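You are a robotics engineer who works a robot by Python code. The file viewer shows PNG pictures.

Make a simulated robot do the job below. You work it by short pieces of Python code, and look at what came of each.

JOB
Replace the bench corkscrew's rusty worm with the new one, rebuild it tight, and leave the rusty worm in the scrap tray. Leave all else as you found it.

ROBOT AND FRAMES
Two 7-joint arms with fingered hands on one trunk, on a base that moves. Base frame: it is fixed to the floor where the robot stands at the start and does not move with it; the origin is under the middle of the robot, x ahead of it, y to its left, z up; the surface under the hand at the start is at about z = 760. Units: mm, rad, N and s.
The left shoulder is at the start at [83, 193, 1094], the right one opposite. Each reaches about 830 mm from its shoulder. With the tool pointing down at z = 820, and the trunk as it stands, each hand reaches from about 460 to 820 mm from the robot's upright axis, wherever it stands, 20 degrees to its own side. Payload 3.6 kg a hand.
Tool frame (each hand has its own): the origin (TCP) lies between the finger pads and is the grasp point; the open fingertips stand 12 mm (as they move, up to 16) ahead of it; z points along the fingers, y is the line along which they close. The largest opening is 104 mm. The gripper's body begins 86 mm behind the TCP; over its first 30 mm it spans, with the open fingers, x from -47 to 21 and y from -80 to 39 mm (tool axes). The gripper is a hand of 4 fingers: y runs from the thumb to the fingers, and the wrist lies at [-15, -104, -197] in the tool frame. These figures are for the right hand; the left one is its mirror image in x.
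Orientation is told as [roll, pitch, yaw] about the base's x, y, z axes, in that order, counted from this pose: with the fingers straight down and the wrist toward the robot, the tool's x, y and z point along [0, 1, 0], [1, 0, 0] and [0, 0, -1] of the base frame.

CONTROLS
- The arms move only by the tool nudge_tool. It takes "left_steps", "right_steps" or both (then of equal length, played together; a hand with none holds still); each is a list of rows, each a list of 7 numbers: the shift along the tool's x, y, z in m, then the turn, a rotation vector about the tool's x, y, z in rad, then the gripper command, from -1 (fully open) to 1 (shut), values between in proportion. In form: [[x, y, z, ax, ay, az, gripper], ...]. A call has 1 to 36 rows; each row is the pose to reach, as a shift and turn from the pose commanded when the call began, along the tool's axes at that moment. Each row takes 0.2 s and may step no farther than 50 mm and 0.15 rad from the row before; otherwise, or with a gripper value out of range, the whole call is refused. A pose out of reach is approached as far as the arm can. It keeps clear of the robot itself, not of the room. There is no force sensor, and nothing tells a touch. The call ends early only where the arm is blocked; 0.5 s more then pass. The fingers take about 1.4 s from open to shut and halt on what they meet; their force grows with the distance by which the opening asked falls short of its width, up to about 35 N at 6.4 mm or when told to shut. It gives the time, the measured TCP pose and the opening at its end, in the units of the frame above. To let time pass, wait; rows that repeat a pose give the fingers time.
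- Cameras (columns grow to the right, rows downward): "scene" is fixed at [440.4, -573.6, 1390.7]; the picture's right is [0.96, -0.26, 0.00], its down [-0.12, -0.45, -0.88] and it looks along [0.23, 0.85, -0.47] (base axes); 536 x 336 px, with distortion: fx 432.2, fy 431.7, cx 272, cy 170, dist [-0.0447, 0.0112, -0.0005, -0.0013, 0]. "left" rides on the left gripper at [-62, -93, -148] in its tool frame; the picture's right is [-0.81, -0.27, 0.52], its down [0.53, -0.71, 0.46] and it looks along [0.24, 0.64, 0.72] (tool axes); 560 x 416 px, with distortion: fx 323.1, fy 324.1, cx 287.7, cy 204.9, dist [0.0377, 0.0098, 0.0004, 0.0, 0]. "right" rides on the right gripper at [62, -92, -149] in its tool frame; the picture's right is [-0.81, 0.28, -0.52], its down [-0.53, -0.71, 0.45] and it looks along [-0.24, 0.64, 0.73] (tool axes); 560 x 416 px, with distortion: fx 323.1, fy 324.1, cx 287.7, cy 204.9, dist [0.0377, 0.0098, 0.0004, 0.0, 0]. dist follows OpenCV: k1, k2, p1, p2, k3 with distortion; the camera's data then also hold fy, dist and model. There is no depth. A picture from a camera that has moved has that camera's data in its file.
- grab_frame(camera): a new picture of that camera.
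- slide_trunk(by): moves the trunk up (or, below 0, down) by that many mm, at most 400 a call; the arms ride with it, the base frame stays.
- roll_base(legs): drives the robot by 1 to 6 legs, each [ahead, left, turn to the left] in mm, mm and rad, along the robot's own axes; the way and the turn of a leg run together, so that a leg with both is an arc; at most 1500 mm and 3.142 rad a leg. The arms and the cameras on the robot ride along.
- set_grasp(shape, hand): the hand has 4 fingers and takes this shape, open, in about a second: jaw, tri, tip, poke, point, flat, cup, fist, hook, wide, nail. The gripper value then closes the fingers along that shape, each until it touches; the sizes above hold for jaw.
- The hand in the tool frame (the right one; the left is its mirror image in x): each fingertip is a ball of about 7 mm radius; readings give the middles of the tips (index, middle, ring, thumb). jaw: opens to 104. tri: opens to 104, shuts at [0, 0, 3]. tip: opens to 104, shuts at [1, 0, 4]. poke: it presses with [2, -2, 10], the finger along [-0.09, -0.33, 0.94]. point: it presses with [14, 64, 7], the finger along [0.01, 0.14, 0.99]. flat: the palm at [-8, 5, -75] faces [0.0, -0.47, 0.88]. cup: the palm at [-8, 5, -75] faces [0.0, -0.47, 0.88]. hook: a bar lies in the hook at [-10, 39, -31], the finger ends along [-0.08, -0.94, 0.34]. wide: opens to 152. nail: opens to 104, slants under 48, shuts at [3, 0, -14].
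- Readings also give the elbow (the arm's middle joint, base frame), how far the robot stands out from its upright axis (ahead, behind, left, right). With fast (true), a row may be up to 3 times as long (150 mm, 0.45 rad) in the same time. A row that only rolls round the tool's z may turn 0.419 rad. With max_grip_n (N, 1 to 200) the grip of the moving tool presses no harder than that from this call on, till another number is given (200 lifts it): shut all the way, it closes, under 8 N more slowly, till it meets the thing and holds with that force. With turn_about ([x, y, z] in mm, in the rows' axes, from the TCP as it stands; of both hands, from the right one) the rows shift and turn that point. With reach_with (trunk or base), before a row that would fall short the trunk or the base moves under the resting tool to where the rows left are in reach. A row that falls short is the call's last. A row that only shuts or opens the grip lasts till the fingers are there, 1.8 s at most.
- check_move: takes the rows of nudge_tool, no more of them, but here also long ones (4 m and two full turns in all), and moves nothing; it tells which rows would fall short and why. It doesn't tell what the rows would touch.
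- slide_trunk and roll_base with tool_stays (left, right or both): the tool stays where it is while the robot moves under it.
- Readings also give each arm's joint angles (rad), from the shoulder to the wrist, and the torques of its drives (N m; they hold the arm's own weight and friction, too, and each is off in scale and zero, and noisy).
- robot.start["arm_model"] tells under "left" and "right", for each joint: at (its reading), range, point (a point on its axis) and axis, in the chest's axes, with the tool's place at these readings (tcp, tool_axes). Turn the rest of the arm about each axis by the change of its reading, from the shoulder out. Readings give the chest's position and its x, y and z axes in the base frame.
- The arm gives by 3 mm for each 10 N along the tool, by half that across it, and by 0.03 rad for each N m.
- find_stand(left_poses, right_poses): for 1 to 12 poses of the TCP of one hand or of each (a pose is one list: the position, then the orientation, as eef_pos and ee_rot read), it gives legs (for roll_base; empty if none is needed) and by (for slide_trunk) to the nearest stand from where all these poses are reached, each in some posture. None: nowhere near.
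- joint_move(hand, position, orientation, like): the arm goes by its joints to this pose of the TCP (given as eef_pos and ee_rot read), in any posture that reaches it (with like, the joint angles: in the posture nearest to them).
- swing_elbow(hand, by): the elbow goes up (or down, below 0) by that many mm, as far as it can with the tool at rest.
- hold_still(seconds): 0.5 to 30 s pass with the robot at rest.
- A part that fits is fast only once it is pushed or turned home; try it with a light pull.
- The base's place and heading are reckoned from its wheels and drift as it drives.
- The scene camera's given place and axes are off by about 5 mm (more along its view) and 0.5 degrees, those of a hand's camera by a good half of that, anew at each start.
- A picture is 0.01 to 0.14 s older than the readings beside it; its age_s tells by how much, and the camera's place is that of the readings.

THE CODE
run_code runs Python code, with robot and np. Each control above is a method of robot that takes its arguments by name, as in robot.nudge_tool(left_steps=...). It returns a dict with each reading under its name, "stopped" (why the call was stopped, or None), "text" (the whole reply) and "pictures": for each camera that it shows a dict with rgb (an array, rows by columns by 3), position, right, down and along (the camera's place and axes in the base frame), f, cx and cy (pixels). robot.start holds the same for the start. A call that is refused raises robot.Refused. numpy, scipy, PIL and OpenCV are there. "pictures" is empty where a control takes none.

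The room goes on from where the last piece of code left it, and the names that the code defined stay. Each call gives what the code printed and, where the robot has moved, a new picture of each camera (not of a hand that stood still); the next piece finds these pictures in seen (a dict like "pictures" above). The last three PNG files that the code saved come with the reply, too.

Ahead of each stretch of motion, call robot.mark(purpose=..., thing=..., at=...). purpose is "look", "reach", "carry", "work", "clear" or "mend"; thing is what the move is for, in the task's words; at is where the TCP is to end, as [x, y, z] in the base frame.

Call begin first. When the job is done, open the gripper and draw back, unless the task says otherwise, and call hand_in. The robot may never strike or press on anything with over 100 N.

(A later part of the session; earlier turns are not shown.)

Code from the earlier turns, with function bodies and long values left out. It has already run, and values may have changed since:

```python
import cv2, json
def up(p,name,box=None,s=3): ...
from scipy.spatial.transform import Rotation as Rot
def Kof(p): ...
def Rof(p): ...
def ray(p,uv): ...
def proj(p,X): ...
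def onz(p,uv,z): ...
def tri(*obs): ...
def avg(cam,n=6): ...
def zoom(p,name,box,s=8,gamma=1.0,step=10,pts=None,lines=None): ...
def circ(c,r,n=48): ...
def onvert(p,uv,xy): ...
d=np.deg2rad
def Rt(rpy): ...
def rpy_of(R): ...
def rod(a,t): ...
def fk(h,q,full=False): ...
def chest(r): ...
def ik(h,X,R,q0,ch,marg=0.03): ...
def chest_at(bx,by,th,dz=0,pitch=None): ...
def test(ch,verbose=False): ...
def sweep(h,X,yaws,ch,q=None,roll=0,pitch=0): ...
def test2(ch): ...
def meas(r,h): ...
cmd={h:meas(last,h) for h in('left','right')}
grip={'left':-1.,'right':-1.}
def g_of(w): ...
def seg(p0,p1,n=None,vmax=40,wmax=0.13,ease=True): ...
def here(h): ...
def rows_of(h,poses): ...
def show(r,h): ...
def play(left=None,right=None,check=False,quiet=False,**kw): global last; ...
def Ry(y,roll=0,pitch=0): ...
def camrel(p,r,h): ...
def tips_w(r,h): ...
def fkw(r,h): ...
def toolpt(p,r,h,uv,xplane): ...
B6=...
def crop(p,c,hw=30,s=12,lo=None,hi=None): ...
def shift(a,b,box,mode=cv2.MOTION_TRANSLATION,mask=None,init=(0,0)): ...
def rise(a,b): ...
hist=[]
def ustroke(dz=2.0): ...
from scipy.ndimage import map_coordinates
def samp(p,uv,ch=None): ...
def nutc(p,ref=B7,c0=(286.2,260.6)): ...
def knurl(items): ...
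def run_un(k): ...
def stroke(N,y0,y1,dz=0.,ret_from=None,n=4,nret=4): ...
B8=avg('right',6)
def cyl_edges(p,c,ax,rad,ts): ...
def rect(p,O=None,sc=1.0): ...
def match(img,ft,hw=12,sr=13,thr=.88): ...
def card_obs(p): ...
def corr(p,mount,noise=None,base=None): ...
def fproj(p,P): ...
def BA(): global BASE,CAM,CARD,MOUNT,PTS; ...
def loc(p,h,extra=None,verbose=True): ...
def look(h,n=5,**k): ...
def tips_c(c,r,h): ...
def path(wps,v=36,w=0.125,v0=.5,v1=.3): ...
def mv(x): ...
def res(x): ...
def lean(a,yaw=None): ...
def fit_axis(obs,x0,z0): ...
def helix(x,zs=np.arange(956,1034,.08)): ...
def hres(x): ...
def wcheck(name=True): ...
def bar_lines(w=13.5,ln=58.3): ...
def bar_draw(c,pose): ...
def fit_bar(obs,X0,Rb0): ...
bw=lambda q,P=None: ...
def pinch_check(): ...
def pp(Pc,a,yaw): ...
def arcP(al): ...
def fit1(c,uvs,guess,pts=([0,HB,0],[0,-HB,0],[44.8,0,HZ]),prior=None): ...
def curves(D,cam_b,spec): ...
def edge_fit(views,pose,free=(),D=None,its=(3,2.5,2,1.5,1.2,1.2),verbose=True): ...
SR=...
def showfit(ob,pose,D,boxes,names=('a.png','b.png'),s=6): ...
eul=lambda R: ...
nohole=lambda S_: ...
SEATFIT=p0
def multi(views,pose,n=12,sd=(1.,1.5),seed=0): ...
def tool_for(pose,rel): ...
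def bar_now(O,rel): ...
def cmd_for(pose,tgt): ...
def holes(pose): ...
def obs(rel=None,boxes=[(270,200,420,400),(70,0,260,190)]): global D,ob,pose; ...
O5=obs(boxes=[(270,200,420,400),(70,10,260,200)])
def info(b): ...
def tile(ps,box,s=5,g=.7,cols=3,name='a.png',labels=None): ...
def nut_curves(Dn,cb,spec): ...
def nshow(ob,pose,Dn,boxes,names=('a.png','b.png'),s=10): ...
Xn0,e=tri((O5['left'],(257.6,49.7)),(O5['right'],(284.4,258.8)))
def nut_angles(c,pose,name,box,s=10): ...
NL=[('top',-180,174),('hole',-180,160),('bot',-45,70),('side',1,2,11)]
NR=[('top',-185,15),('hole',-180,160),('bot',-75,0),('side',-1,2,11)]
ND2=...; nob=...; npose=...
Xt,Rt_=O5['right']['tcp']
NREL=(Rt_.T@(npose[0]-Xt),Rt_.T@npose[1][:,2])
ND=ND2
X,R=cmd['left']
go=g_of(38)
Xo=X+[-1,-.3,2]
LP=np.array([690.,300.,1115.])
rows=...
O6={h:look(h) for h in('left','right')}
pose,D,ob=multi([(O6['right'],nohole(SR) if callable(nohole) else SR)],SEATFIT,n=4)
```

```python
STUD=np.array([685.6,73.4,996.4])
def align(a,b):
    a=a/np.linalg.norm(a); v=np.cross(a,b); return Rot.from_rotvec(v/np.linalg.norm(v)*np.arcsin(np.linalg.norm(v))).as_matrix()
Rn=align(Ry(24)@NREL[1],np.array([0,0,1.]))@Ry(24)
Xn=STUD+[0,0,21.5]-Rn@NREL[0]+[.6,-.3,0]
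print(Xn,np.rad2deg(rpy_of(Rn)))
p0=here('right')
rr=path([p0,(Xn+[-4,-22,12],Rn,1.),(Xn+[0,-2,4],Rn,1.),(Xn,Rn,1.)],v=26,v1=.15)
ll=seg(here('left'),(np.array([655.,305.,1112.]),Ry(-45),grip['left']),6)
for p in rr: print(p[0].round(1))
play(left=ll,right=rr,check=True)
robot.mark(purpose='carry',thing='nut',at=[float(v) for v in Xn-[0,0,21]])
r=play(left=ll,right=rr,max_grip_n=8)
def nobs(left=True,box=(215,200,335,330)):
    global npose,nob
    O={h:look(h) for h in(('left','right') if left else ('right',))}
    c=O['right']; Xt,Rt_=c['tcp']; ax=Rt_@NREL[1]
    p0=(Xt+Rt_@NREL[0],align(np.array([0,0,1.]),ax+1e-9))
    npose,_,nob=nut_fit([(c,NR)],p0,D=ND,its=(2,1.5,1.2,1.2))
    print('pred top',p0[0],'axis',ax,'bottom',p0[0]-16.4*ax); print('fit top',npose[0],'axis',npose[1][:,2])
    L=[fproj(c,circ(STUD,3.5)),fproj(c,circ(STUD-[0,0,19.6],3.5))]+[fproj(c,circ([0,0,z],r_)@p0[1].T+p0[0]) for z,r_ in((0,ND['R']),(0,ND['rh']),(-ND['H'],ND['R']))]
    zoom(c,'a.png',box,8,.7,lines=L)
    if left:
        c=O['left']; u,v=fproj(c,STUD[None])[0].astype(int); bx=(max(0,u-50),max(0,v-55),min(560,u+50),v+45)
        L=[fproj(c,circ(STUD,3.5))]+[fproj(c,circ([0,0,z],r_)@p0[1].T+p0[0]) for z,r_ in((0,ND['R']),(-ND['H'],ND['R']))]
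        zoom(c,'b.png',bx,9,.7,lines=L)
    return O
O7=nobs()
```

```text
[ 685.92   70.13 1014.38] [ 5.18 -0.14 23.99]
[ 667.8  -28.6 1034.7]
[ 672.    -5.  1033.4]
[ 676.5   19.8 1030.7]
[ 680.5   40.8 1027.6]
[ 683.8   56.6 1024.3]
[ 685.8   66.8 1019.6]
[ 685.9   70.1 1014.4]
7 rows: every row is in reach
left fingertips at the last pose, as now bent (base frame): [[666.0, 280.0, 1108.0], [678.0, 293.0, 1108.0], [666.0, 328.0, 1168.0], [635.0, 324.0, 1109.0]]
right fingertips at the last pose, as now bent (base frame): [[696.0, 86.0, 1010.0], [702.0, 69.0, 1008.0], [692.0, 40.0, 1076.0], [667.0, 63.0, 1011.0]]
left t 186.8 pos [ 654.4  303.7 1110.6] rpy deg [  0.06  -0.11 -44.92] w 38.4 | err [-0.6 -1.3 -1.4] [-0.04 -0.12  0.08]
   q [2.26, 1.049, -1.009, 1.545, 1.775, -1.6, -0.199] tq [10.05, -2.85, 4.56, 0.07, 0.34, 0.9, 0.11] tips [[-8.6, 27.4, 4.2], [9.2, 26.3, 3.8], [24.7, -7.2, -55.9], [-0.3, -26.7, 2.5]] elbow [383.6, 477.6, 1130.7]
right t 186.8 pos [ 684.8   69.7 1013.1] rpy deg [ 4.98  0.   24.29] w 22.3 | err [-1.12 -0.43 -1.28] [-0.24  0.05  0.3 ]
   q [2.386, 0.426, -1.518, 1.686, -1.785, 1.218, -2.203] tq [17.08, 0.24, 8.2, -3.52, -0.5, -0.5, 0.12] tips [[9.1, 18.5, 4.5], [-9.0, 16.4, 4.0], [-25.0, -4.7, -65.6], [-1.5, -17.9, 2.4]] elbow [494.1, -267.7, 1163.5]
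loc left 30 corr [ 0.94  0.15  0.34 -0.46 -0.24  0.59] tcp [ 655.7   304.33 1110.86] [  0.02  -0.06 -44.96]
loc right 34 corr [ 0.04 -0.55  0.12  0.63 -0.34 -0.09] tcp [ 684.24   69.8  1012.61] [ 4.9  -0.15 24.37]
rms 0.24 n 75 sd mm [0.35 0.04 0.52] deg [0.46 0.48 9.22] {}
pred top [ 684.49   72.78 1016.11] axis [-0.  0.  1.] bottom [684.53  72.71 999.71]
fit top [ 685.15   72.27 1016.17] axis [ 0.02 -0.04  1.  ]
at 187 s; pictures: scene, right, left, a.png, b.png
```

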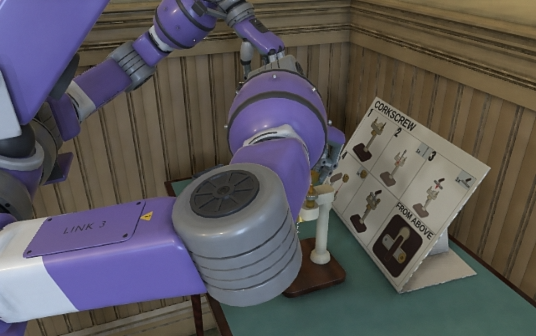

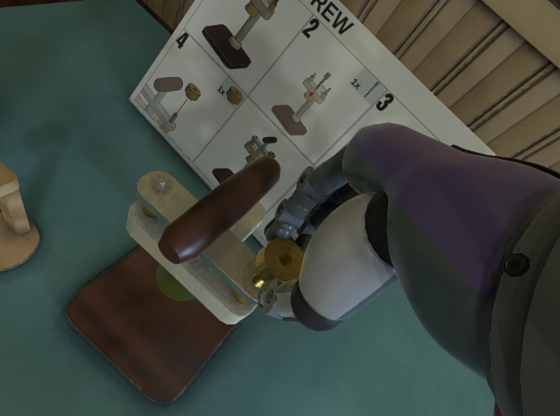

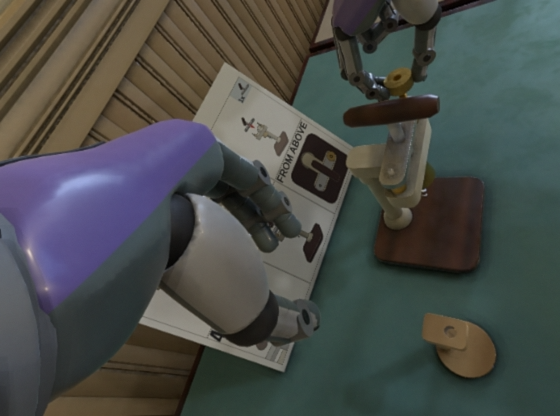

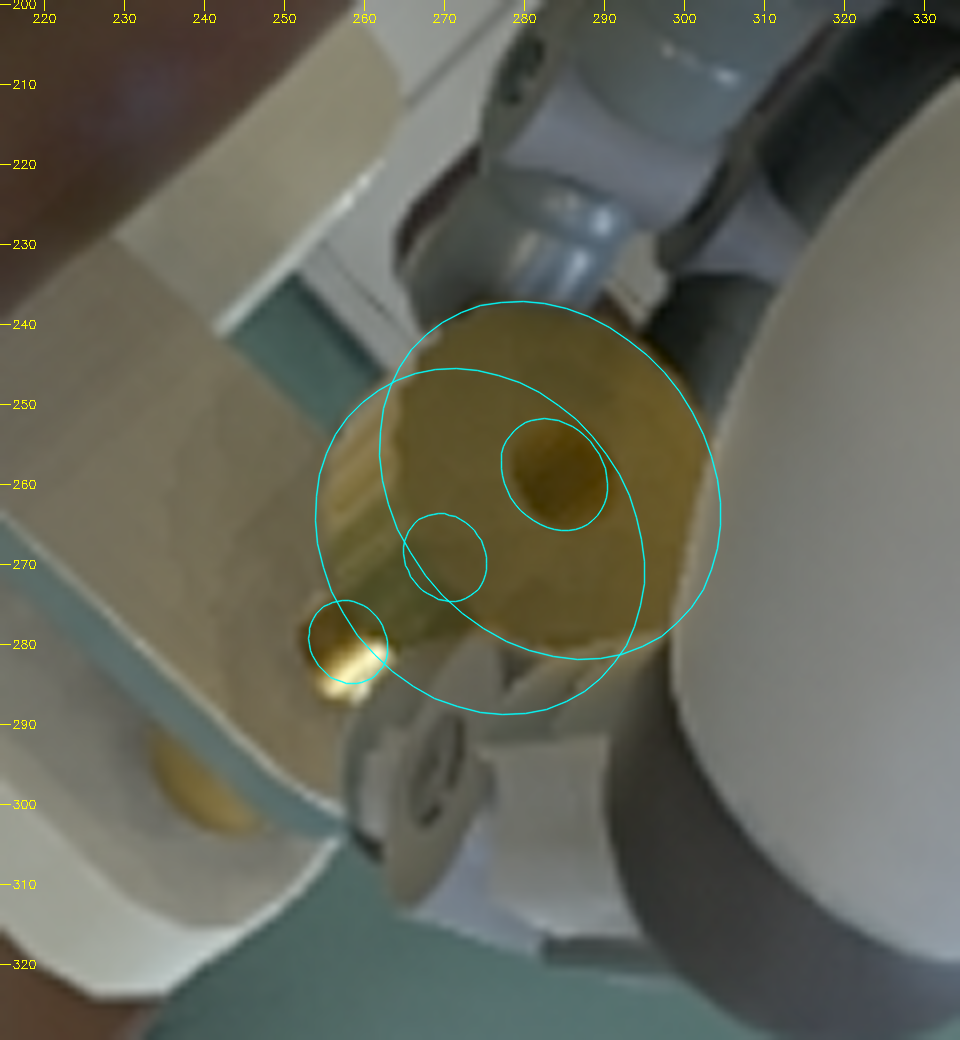

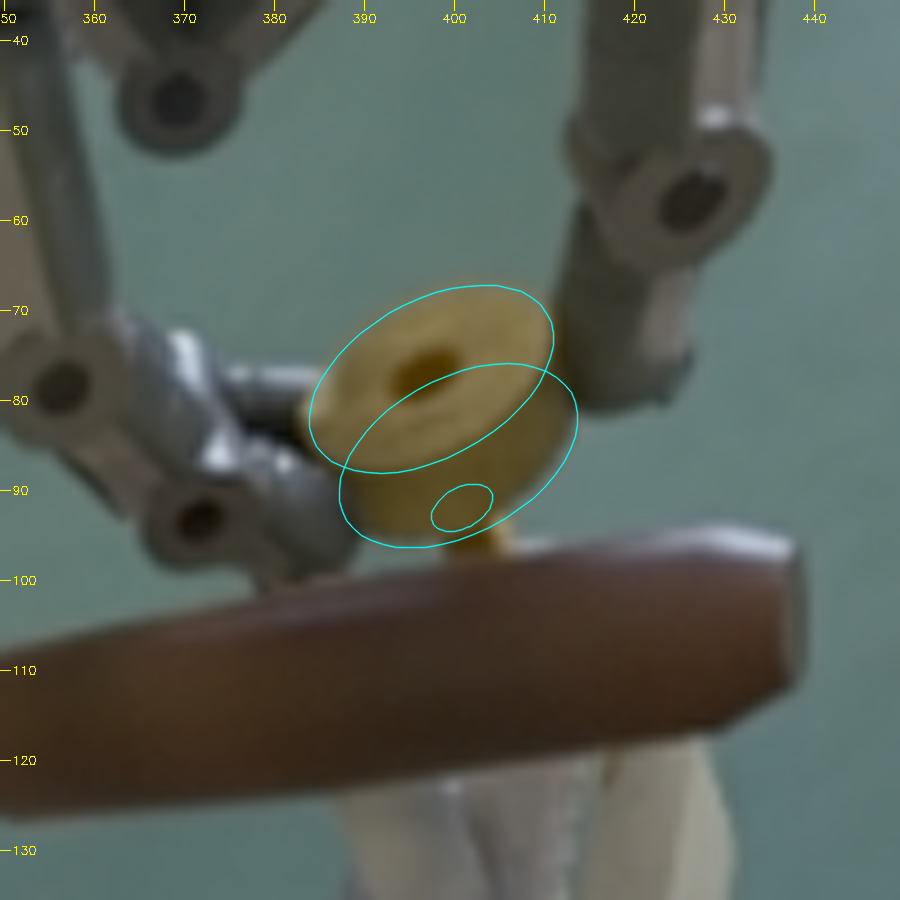

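```python
NL2=[('top',-180,174),('hole',-180,160),('bot',-60,70)]
npose,_,nob=nut_fit([(O7['left'],NL2),(O7['right'],NR)],npose,D=ND,its=(2,1.5,1.2,1.2))
ax=npose[1][:,2]; print(npose[0],ax,'bottom',npose[0]-16.4*ax)
nshow(nob,npose,ND,[(370,55,430,110),(240,225,315,300)],s=12)
c=O7['right']
zoom(c,'c.png',(235,255,285,305),18,.7,lines=[fproj(c,circ(STUD-[0,0,19.6],4.1)),fproj(c,circ(STUD,3.5))]+bar_draw(c,SEATFIT))
```

```text
rms 0.22 n 175 sd mm [0.04 0.03 0.05] deg [0.27 0.33 8.3 ] {}
[ 685.12   72.27 1016.17] [ 0.02 -0.03  1.  ] bottom [684.77  72.79 999.78]
at 187 s; pictures: a.png, b.png, c.png
```

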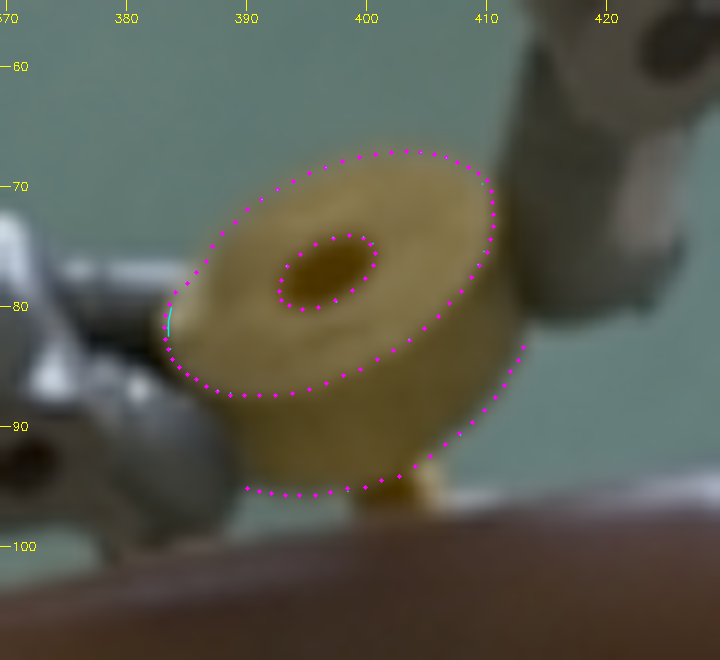

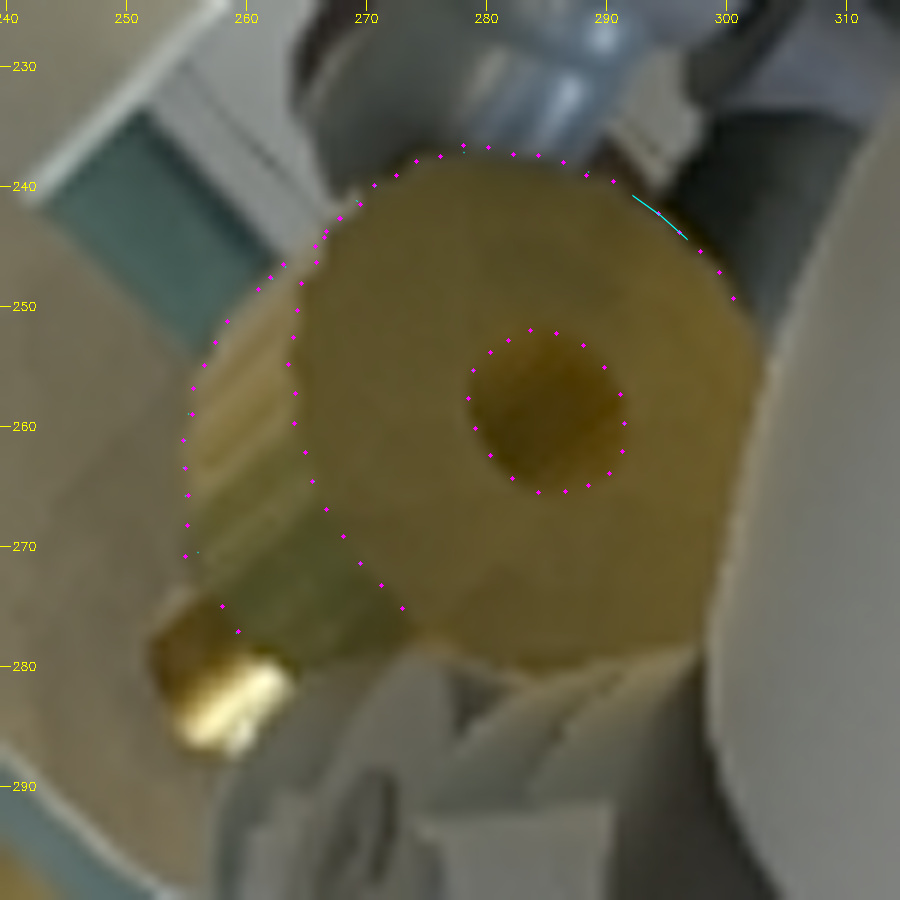

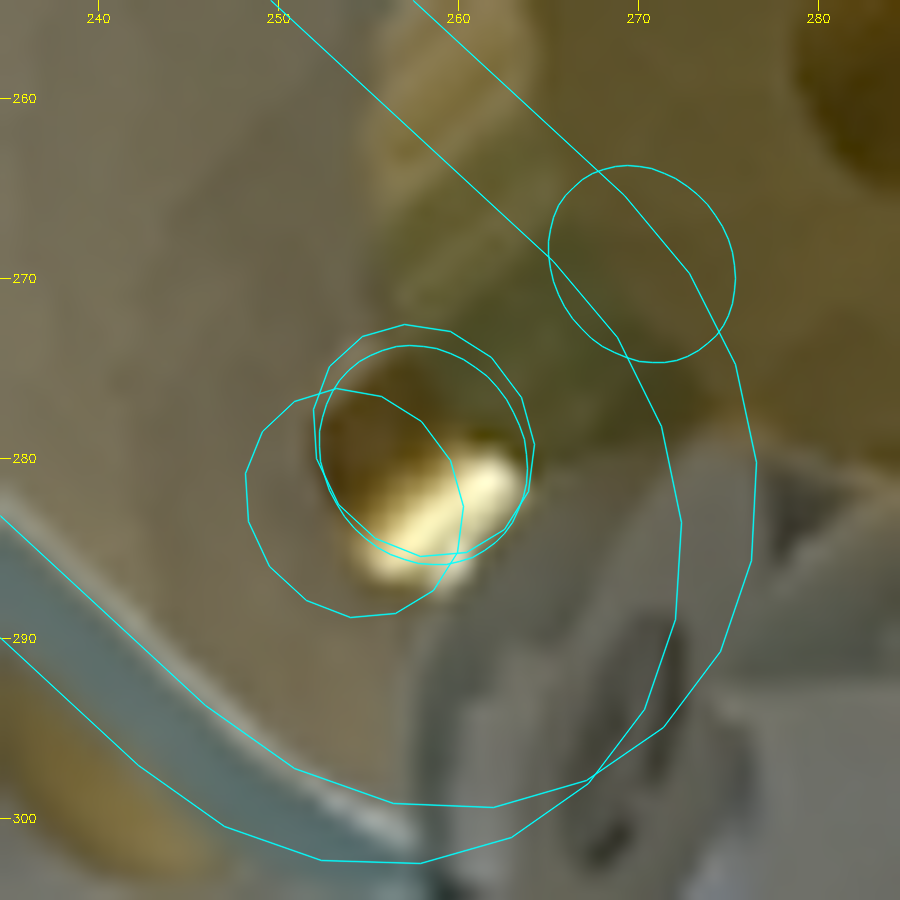

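```python
X,R=cmd['right']; dR=align(ax,np.array([0,0,1.])); bot=npose[0]-16.4*ax
Xc=O7['right']['tcp'][0]
Xn=X+(dR@(Xc-bot)-(Xc-bot))+[0.1,0.3,0]; Rn=dR@R
print(Xn,np.rad2deg(rpy_of(Rn)))
rows=[(Xn-[0,0,z],Rn,1.) for z in(1.5,3.5,6,8.5)]
r=play(right=rows,max_grip_n=8)
Xt,Rt_=O7['right']['tcp']; NREL=(Rt_.T@(npose[0]-Xt),Rt_.T@ax)
O8=nobs()
```

```text
[ 685.75   70.84 1014.46] [ 3.03 -0.49 24.01]
right t 188.1 pos [ 682.6   71.  1004.3] rpy deg [ 3.15 -0.57 24.29] w 22.7 | err [-3.15  0.16 -1.66] [ 0.15 -0.02  0.29]
   q [2.382, 0.421, -1.538, 1.707, -1.826, 1.218, -2.182] tq [16.66, -0.28, 7.77, -3.41, -0.2, -0.27, -0.01] tips [[9.1, 18.5, 4.5], [-9.7, 15.9, 3.5], [-25.0, -4.7, -65.6], [-0.6, -16.7, 1.9]] elbow [495.9, -265.5, 1161.6]
loc left 30 corr [ 0.89  0.07  0.24 -0.45 -0.34  0.43] tcp [ 655.7   304.34 1110.74] [  0.02  -0.04 -45.03]
loc right 33 corr [ 0.12 -1.75  0.25  0.49 -0.22  0.5 ] tcp [ 683.74   70.13 1004.15] [ 3.15 -0.72 24.35]
rms 0.26 n 77 sd mm [0.4  0.04 0.56] deg [0.49 0.38 9.87] {}
pred top [ 684.54   72.68 1007.67] axis [-0.   -0.01  1.  ] bottom [684.55  72.81 991.27]
fit top [ 683.95   72.86 1009.31] axis [ 0.01 -0.01  1.  ]
at 188 s; pictures: scene, right, a.png, b.png
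```

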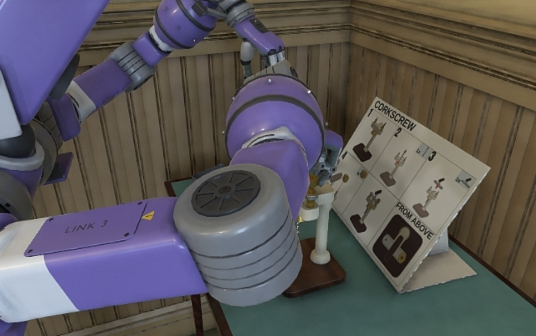

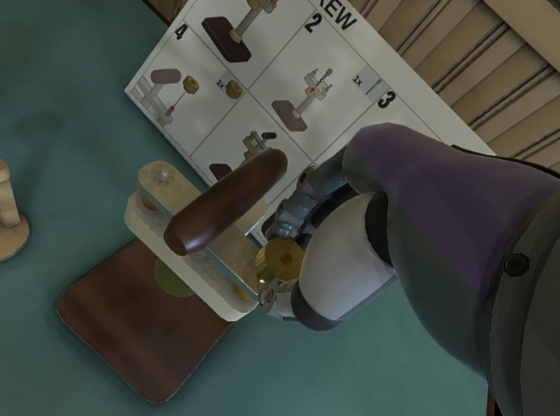

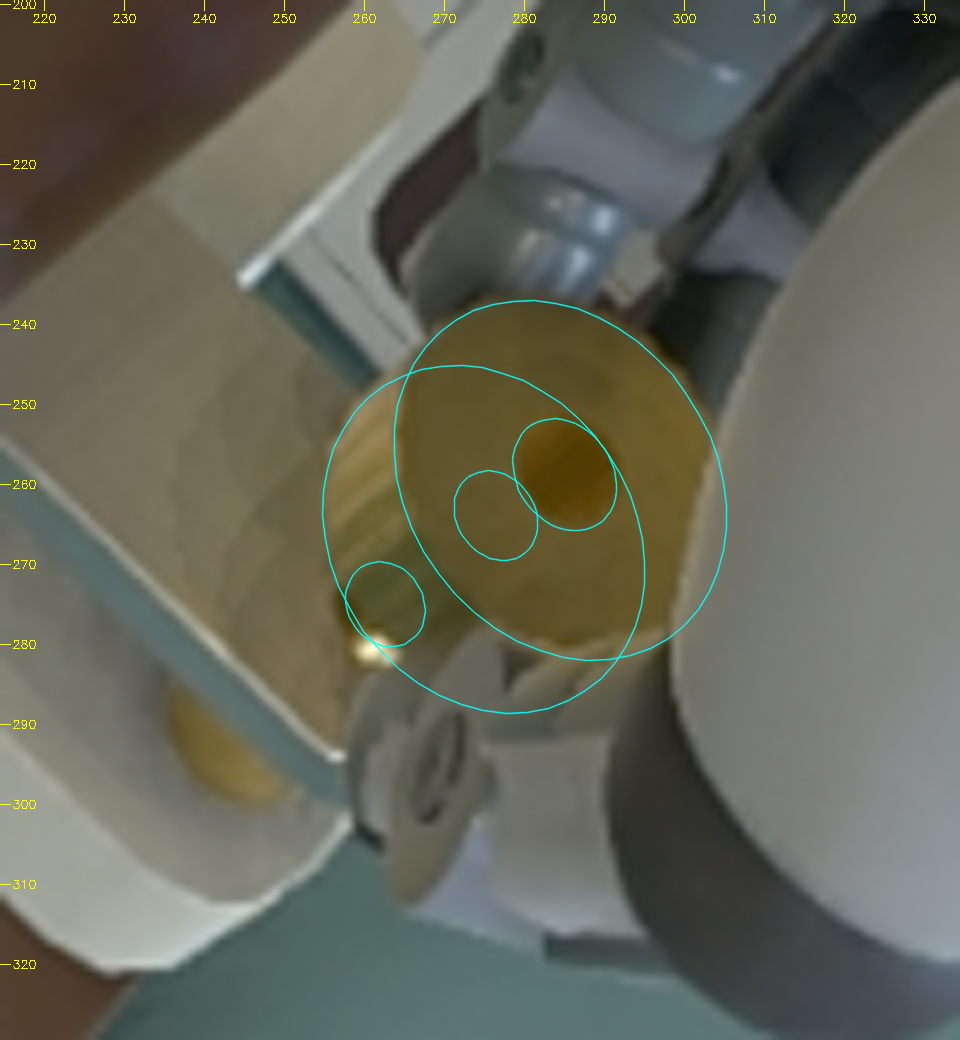

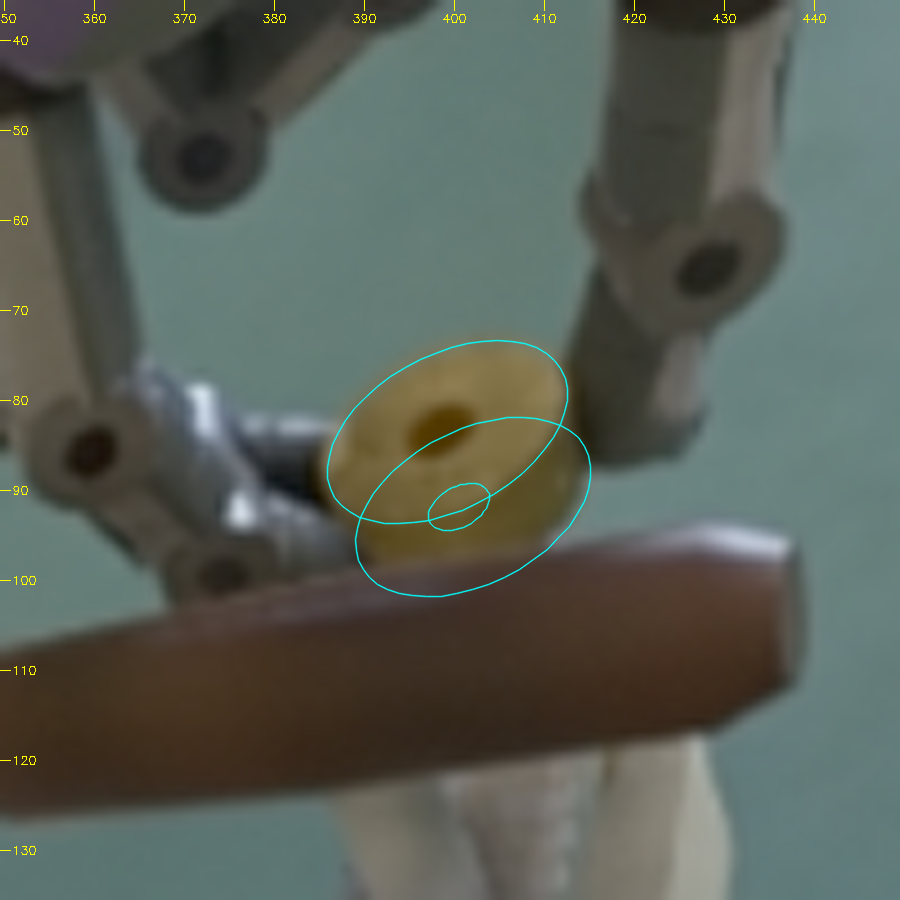

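```python
p0=here('right'); Rn=align(np.array([0,0,1.]),np.array([0,0,1.])+1e-9)@Ry(24)
Rm=Rot.from_rotvec(Rot.from_matrix(p0[1]@Ry(24).T).as_rotvec()*.35).as_matrix()@Ry(24)
rows=seg(p0,(np.array([686.,71.8,993.5]),Rm,1.),5)
r=play(right=rows,max_grip_n=8)
O9=nobs()
def nut_h(O,p0=None):
    c=O['right']; Xt,Rt_=c['tcp']
    p0=(np.array([685.2,73.2,Xt[2]+3.5]),np.eye(3)) if p0 is None else p0
    pz,_,o_=nut_fit([(O['left'],[('top',-180,-60),('top',60,174),('hole',-180,160)]),(c,NR)],p0,D=ND,its=(3,2,1.5,1.2,1.2))
    print('stereo top',pz[0],pz[1][:,2]); return pz,o_
pz,o_=nut_h(O9)
tile([hist[-4],hist[-3],hist[-2],hist[-1],O8['right'],O9['right']],(235,215,325,315),5,name='c.png',labels=['h-4','h-3','h-2','free','prev','now'])
```

```text
right t 189.4 pos [685.6  71.2 994.3] rpy deg [ 1.2  -0.34 24.24] w 23.2 | err [-0.4 -0.6  0.8] [ 0.2  -0.1   0.23]
   q [2.377, 0.403, -1.56, 1.712, -1.859, 1.229, -2.168] tq [16.13, -1.17, 7.59, -3.16, 0.0, -0.52, 0.11] tips [[9.9, 19.3, 4.3], [-8.8, 16.2, 4.2], [-25.0, -4.7, -65.6], [-0.6, -16.7, 1.9]] elbow [496.0, -259.8, 1168.1]
loc left 30 corr [ 0.89  0.11  0.21 -0.48 -0.37  0.67] tcp [ 655.9   304.12 1110.7 ] [  0.03  -0.04 -45.03]
loc right 31 corr [ 0.33 -0.59  0.51 -0.01 -1.21  1.41] tcp [684.23  70.51 993.17] [ 1.11 -0.4  24.28]
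rms 0.25 n 77 sd mm [0.41 0.04 0.56] deg [0.41 0.43 9.37] {}
pred top [685.01  73.19 996.61] axis [-0.01  0.03  1.  ] bottom [685.17  72.75 980.22]
fit top [685.68  72.92 997.21] axis [-0.01 -0.03  1.  ]
rms 0.25 n 136 sd mm [0.06 0.04 0.08] deg [0.32 0.38 9.47] {}
stereo top [685.67  72.91 997.14] [-0.01 -0.03  1.  ]
at 189 s; pictures: scene, right, a.png, b.png, c.png
```

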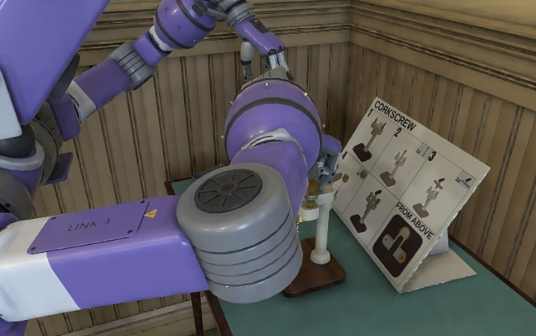

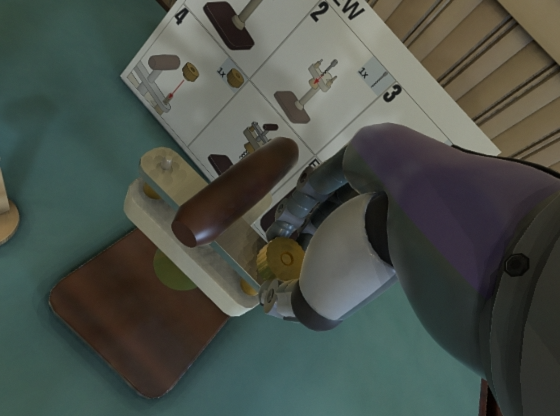

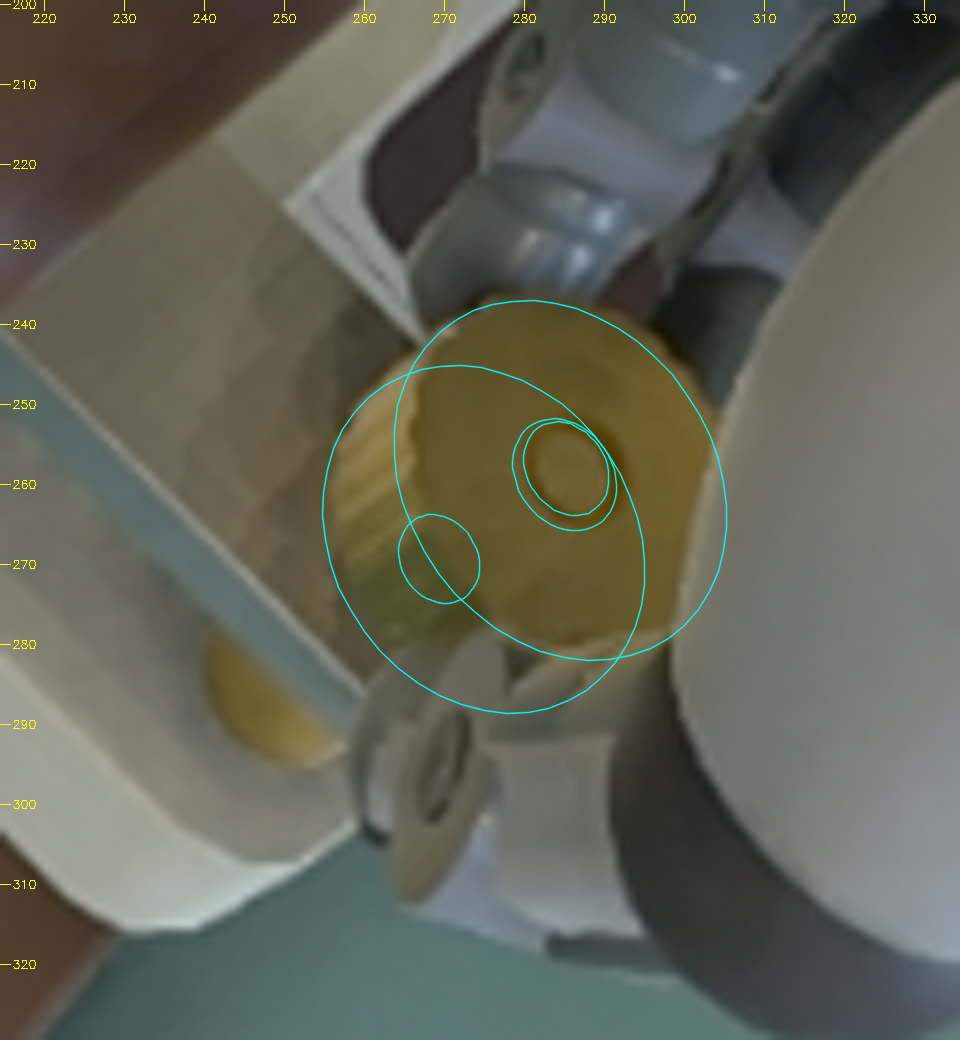

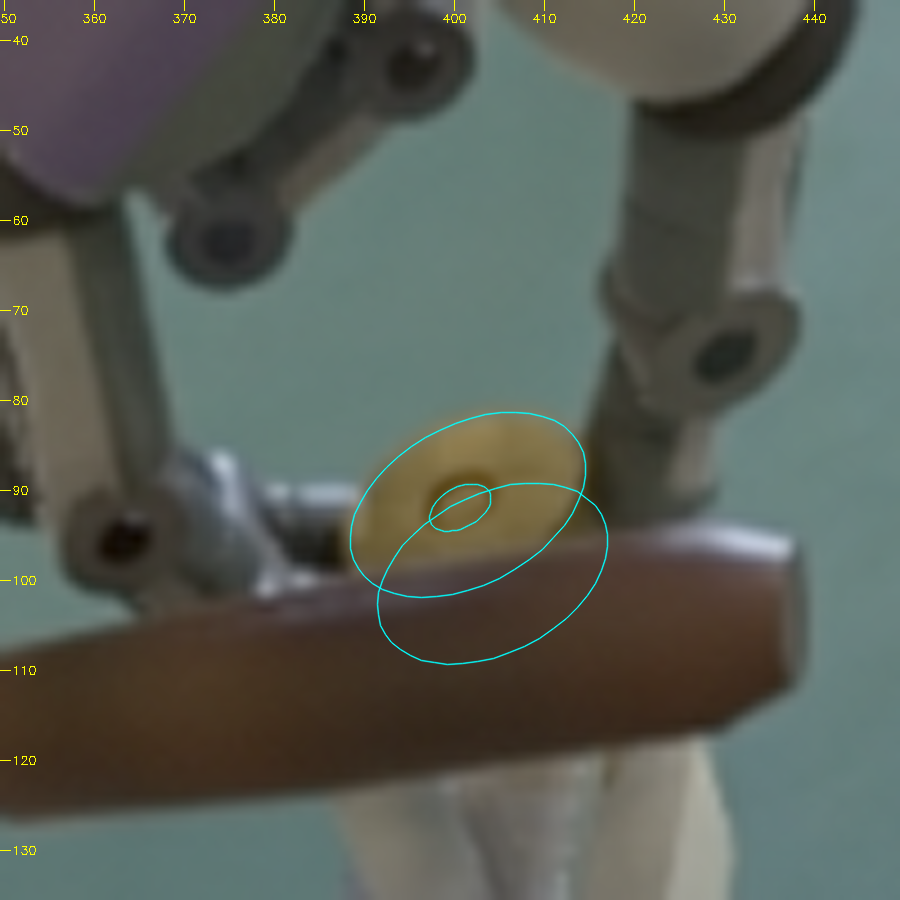

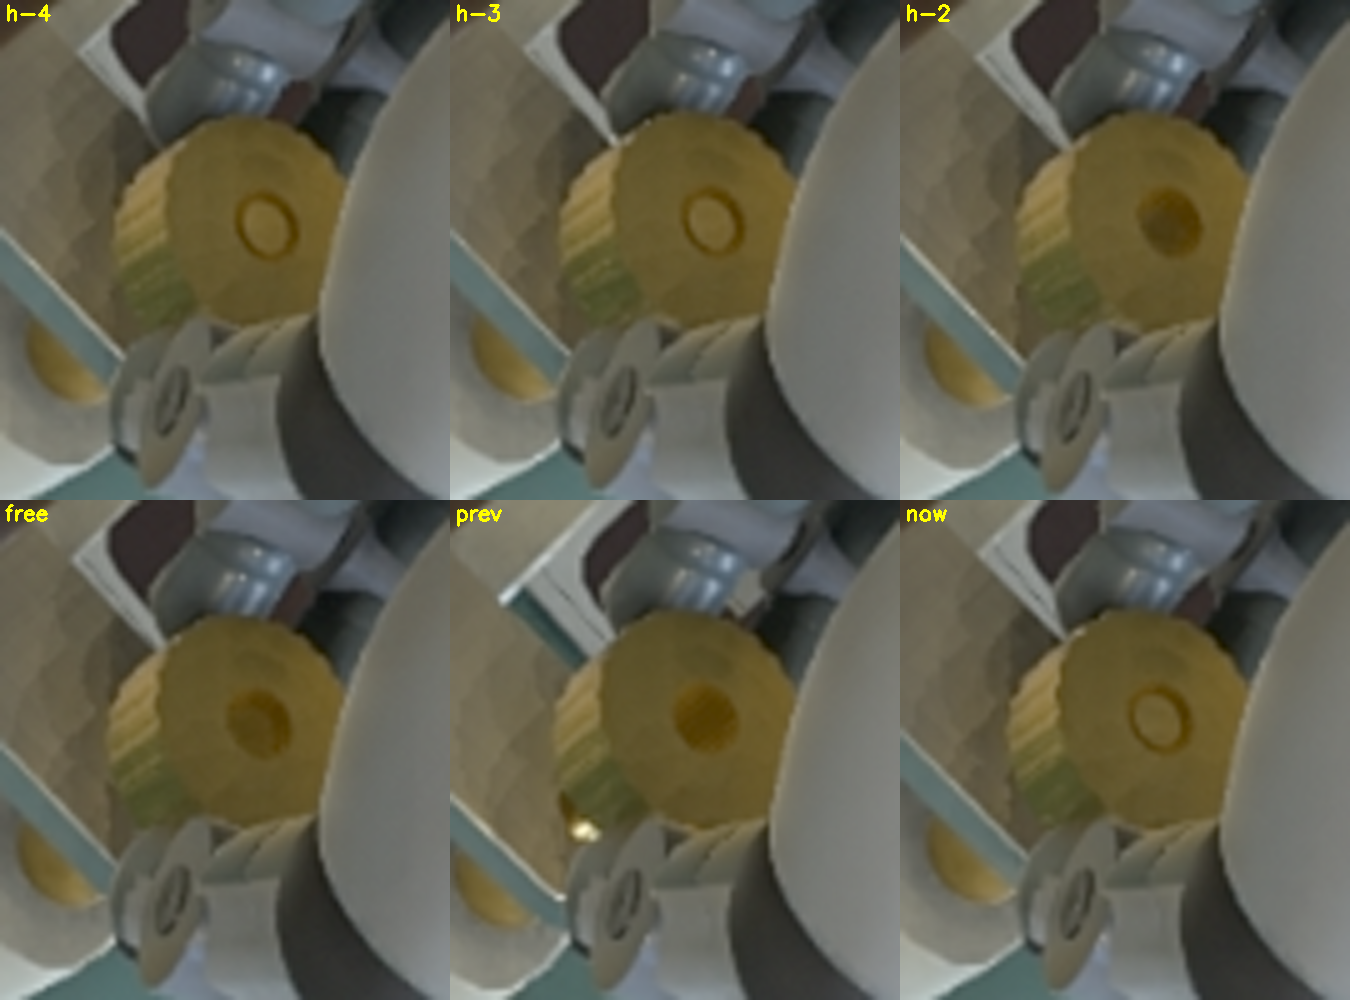

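```python
N=np.array([685.7,72.4,992.3])
robot.mark(purpose='work',thing='nut',at=[float(v) for v in N])
rows=[(N,Ry(22),1.)]+[(N,Ry(22-56*i/4),1.) for i in range(1,5)]
rows+=stroke(N,24,-34,-.15,ret_from=rows[-1])
nxt=stroke(N+[0,0,-.2],24,-34,-.15,ret_from=rows[-1])
rows+=nxt[:6]
print(len(rows))
r=play(right=rows,max_grip_n=8)
H2=[O9]
def chk():
    O={h:look(h,n=8,verbose=False) for h in('left','right')}; H2.append(O)
    pz,o_=nut_h(O,(np.array([685.5,73.,chk.z]),np.eye(3))); chk.z=pz[0][2]
    a=shift(H2[0]['left'],O['left'],(391,80,412,95)); b=shift(H2[0]['left'],O['left'],(405,100,445,122))
    print('left img nut',a,'handle',b,'rise vs first',rise(H2[0]['right'],O['right']))
    tile([B6]+[o['right'] for o in H2[-2:]],(235,215,325,315),5,name='a.png',labels=['tight','prev','now'])
    return O
chk.z=997.
O=chk()
```

```text
21
right t 197.6 pos [684.7  71.8 990.3] rpy deg [ 0.11 -0.23 23.89] w 19.2 | err [-1.  -0.6 -1.8] [ 0.2  -0.16 -0.11]
   q [2.382, 0.391, -1.578, 1.714, -1.873, 1.232, -2.152] tq [16.47, 0.48, 7.71, -3.33, -0.19, -0.02, -0.03] tips [[9.3, 18.1, 4.2], [-8.5, 18.1, 4.4], [-24.4, -7.2, -60.3], [0.1, -18.3, 3.1]] elbow [499.0, -258.5, 1165.1]
rms 0.29 n 135 sd mm [0.09 0.06 0.11] deg [0.35 0.35 3.75] {}
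stereo top [685.27  73.32 997.23] [-0.01 -0.02  1.  ]
left img nut (array([-0.08,  0.02]), 0.962) handle (array([ 0.51, -0.29]), 0.997) rise vs first ('rise 1.32', array([ 1.36, -0.51]), array([ 3.95, -0.43]), [0.879, 0.972, 0.99])
at 198 s; pictures: scene, right, a.png
```

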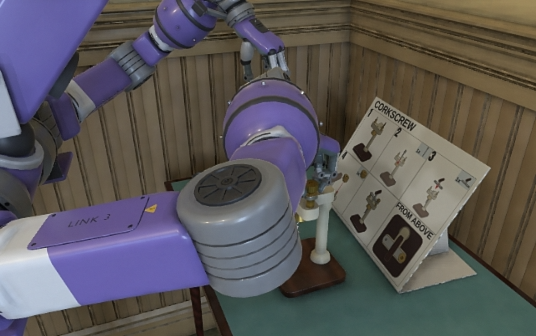

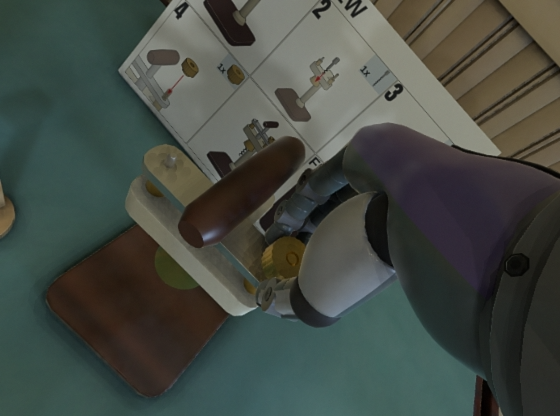

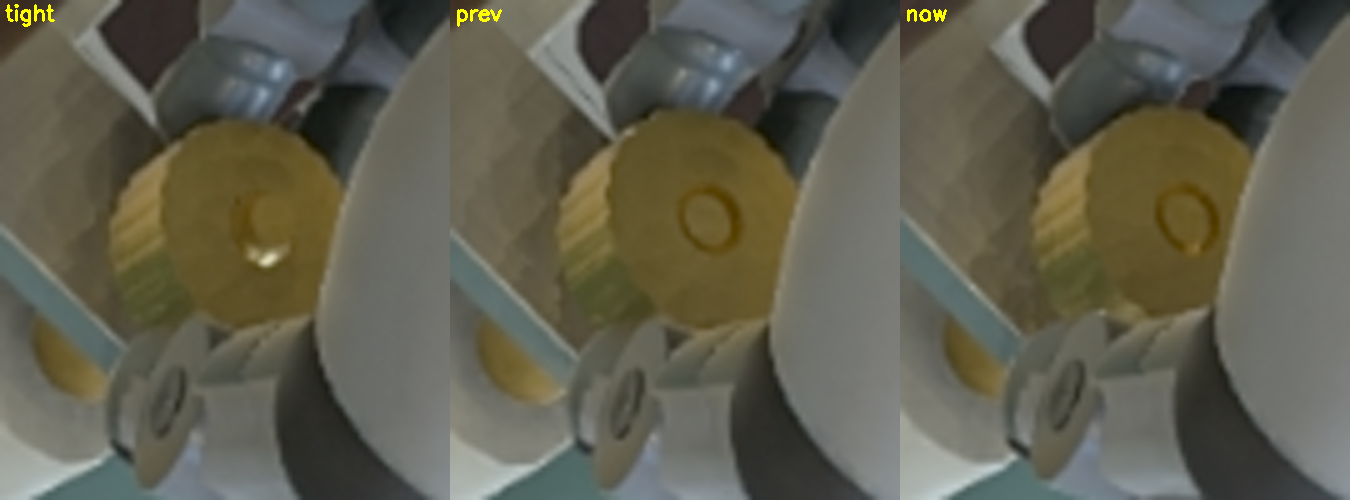

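```python
def turn_on(zs,y0=24,y1=-34,**kw):
    X,R,g=here('right')
    rows=[(X,Ry(y0+(y1-y0)*i/4),1.) for i in range(1,5)]
    for k,z in enumerate(zs):
        s=stroke(np.array([685.9,72.6,z]),y0,y1,-.15,ret_from=rows[-1])
        rows+=s if k<len(zs)-1 else s[:6]
    return play(right=rows,**kw)
r=turn_on([993.8,993.7,993.5],max_grip_n=8)
O=chk()
```

```text
right t 209.9 pos [684.   71.8 990.9] rpy deg [-0.17 -0.11 24.06] w 20.6 | err [-1.9 -0.8 -2.6] [-0.11 -0.17  0.06]
   q [2.398, 0.389, -1.578, 1.709, -1.859, 1.237, -2.161] tq [16.97, 0.32, 7.58, -2.76, 0.04, 0.09, 0.02] tips [[9.3, 17.1, 4.7], [-8.3, 17.3, 3.0], [-24.9, -6.8, -63.9], [0.5, -16.4, 2.6]] elbow [496.5, -255.7, 1167.4]
rms 0.25 n 137 sd mm [0.06 0.04 0.08] deg [0.3  0.36 9.53] {}
stereo top [685.49  73.18 996.6 ] [-0.01 -0.02  1.  ]
left img nut (array([-0.01,  0.51]), 0.948) handle (array([ 0.73, -0.33]), 0.997) rise vs first ('rise 0.50', array([ 0.47, -0.26]), array([1.9 , 0.47]), [0.957, 0.986, 0.993])
at 210 s; pictures: scene, a.png
```

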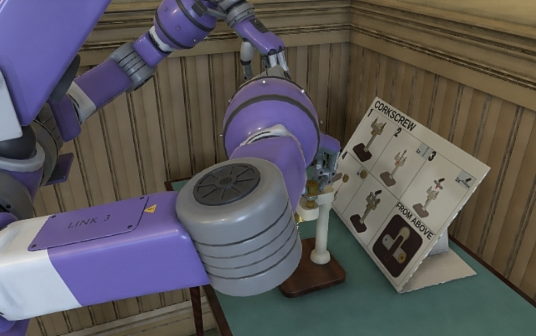

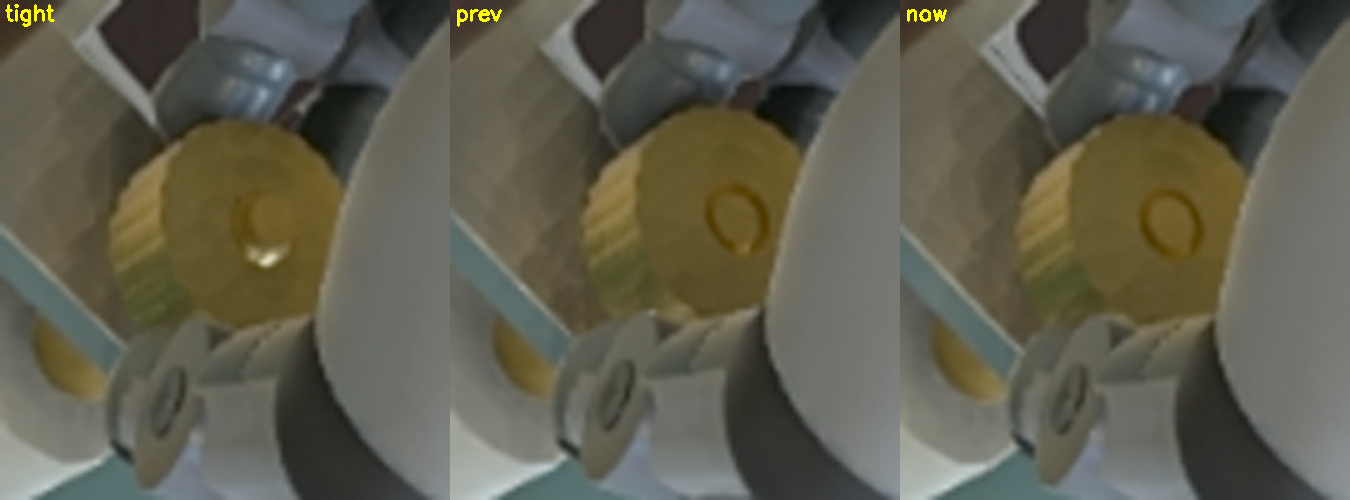

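```python
r=turn_on([993.8,993.7,993.5],max_grip_n=8)
O=chk()
r=turn_on([993.4,993.3,993.1],max_grip_n=8)
O=chk()
```

```text
right t 222.0 pos [684.2  72.9 992.2] rpy deg [-0.06 -0.23 24.01] w 19.3 | err [-1.7  0.3 -1.3] [ 0.04 -0.23  0.01]
   q [2.386, 0.389, -1.574, 1.71, -1.868, 1.237, -2.157] tq [17.44, -0.25, 8.22, -3.74, -0.28, -0.13, 0.02] tips [[9.3, 17.1, 4.7], [-7.7, 18.0, 4.3], [-25.5, -7.4, -59.6], [-1.0, -16.8, 2.8]] elbow [496.5, -255.7, 1167.4]
rms 0.38 n 135 sd mm [0.17 0.1  0.2 ] deg [0.47 0.61 2.87] {}
stereo top [684.88  73.36 996.42] [-0.02 -0.01  1.  ]
left img nut (array([-0.03,  0.88]), 0.885) handle (array([ 0.52, -0.17]), 0.997) rise vs first ('rise 0.10', array([ 0.01, -0.18]), array([3.37, 1.11]), [0.9, 0.983, 0.993])
right t 234.1 pos [683.1  74.  992.5] rpy deg [ 0.06 -0.11 24.24] w 22.5 | err [-2.8  1.4 -0.6] [ 0.1  -0.08  0.24]
   q [2.386, 0.389, -1.576, 1.712, -1.864, 1.234, -2.159] tq [16.62, 0.62, 7.84, -3.61, -0.48, -0.23, 0.05] tips [[9.0, 17.9, 3.4], [-9.2, 20.0, 4.1], [-25.5, -7.4, -59.6], [-1.0, -16.8, 2.8]] elbow [494.8, -256.6, 1167.6]
rms 0.40 n 135 sd mm [0.18 0.1  0.21] deg [0.52 0.64 2.13] {}
stereo top [684.66  73.42 996.17] [-0.02 -0.03  1.  ]
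left img nut (array([-0.18,  2.14]), 0.702) handle (array([ 0.36, -0.08]), 0.998) rise vs first ('rise -0.26', array([-0.12,  0.34]), array([4.73, 0.02]), [0.839, 0.965, 0.99])
at 234 s; pictures: scene, a.png
```

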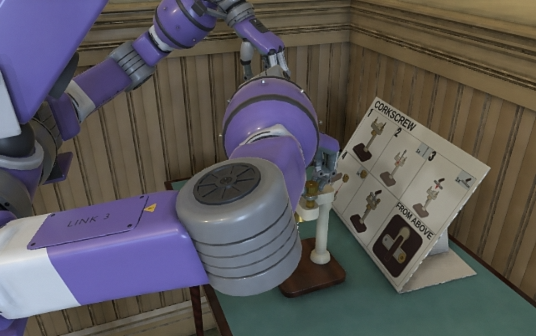

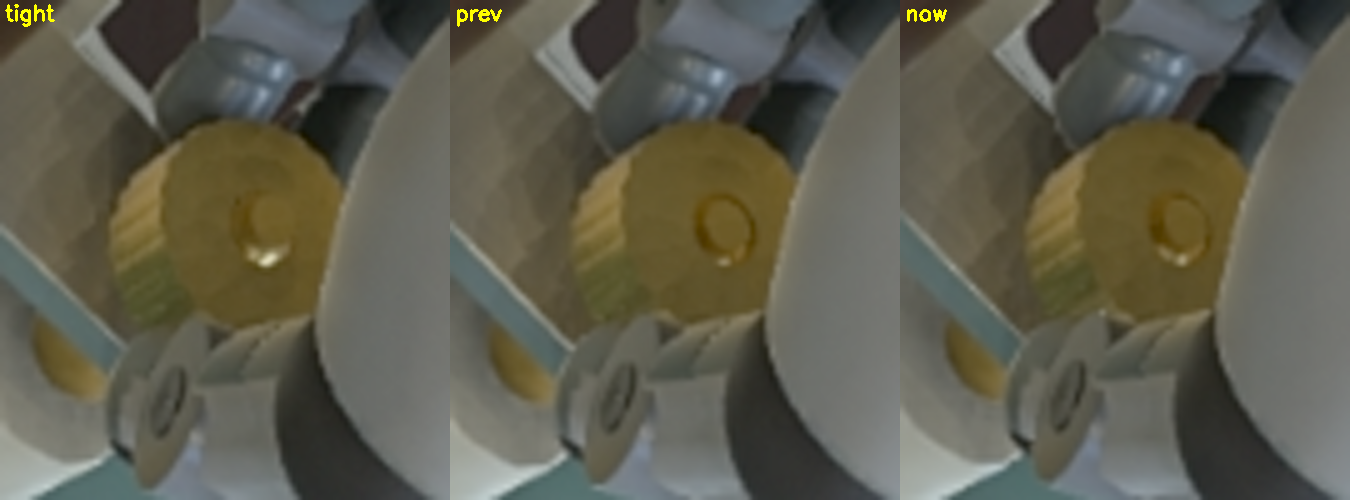

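```python
def rim_left(O):
    c=O['left']; b=shift(H2[0]['left'],c,(405,100,445,122))[0]
    im=cv2.GaussianBlur(c['rgb'].astype(np.float32),(0,0),.6); Y=im[...,0]-im[...,2]
    c0=H2[0]['left']; cb=c0['position']-STUD; a0=np.arctan2(cb[1],cb[0]); t=a0+np.pi+d(np.arange(-45,46,3.))
    zs=np.arange(991,999,.05); out=[]
    for ti in t:
        P=np.c_[685.6+13.43*np.cos(ti)+0*zs,73.1+13.43*np.sin(ti)+0*zs,zs]; uv=fproj(c0,P)+b
        I=map_coordinates(Y,[uv[:,1],uv[:,0]],order=3); g=-np.gradient(I); w=np.clip(g-.6*g.max(),0,None); out.append((w*zs).sum()/w.sum())
    return np.mean(out)
print([round(rim_left(o),2) for o in H2])
tile([B6]+hist[:14]+[o['right'] for o in H2],(268,240,308,280),6,cols=5,labels=['B6']+['h%d'%i for i in range(14)]+['n%d'%i for i in range(len(H2))])
tile([o['left'] for o in H2],(380,72,425,107),9,cols=3,name='b.png')
```

```text
[np.float64(996.95), np.float64(996.76), np.float64(996.27), np.float64(995.74), np.float64(995.12)]
at 234 s; pictures: a.png, b.png
```

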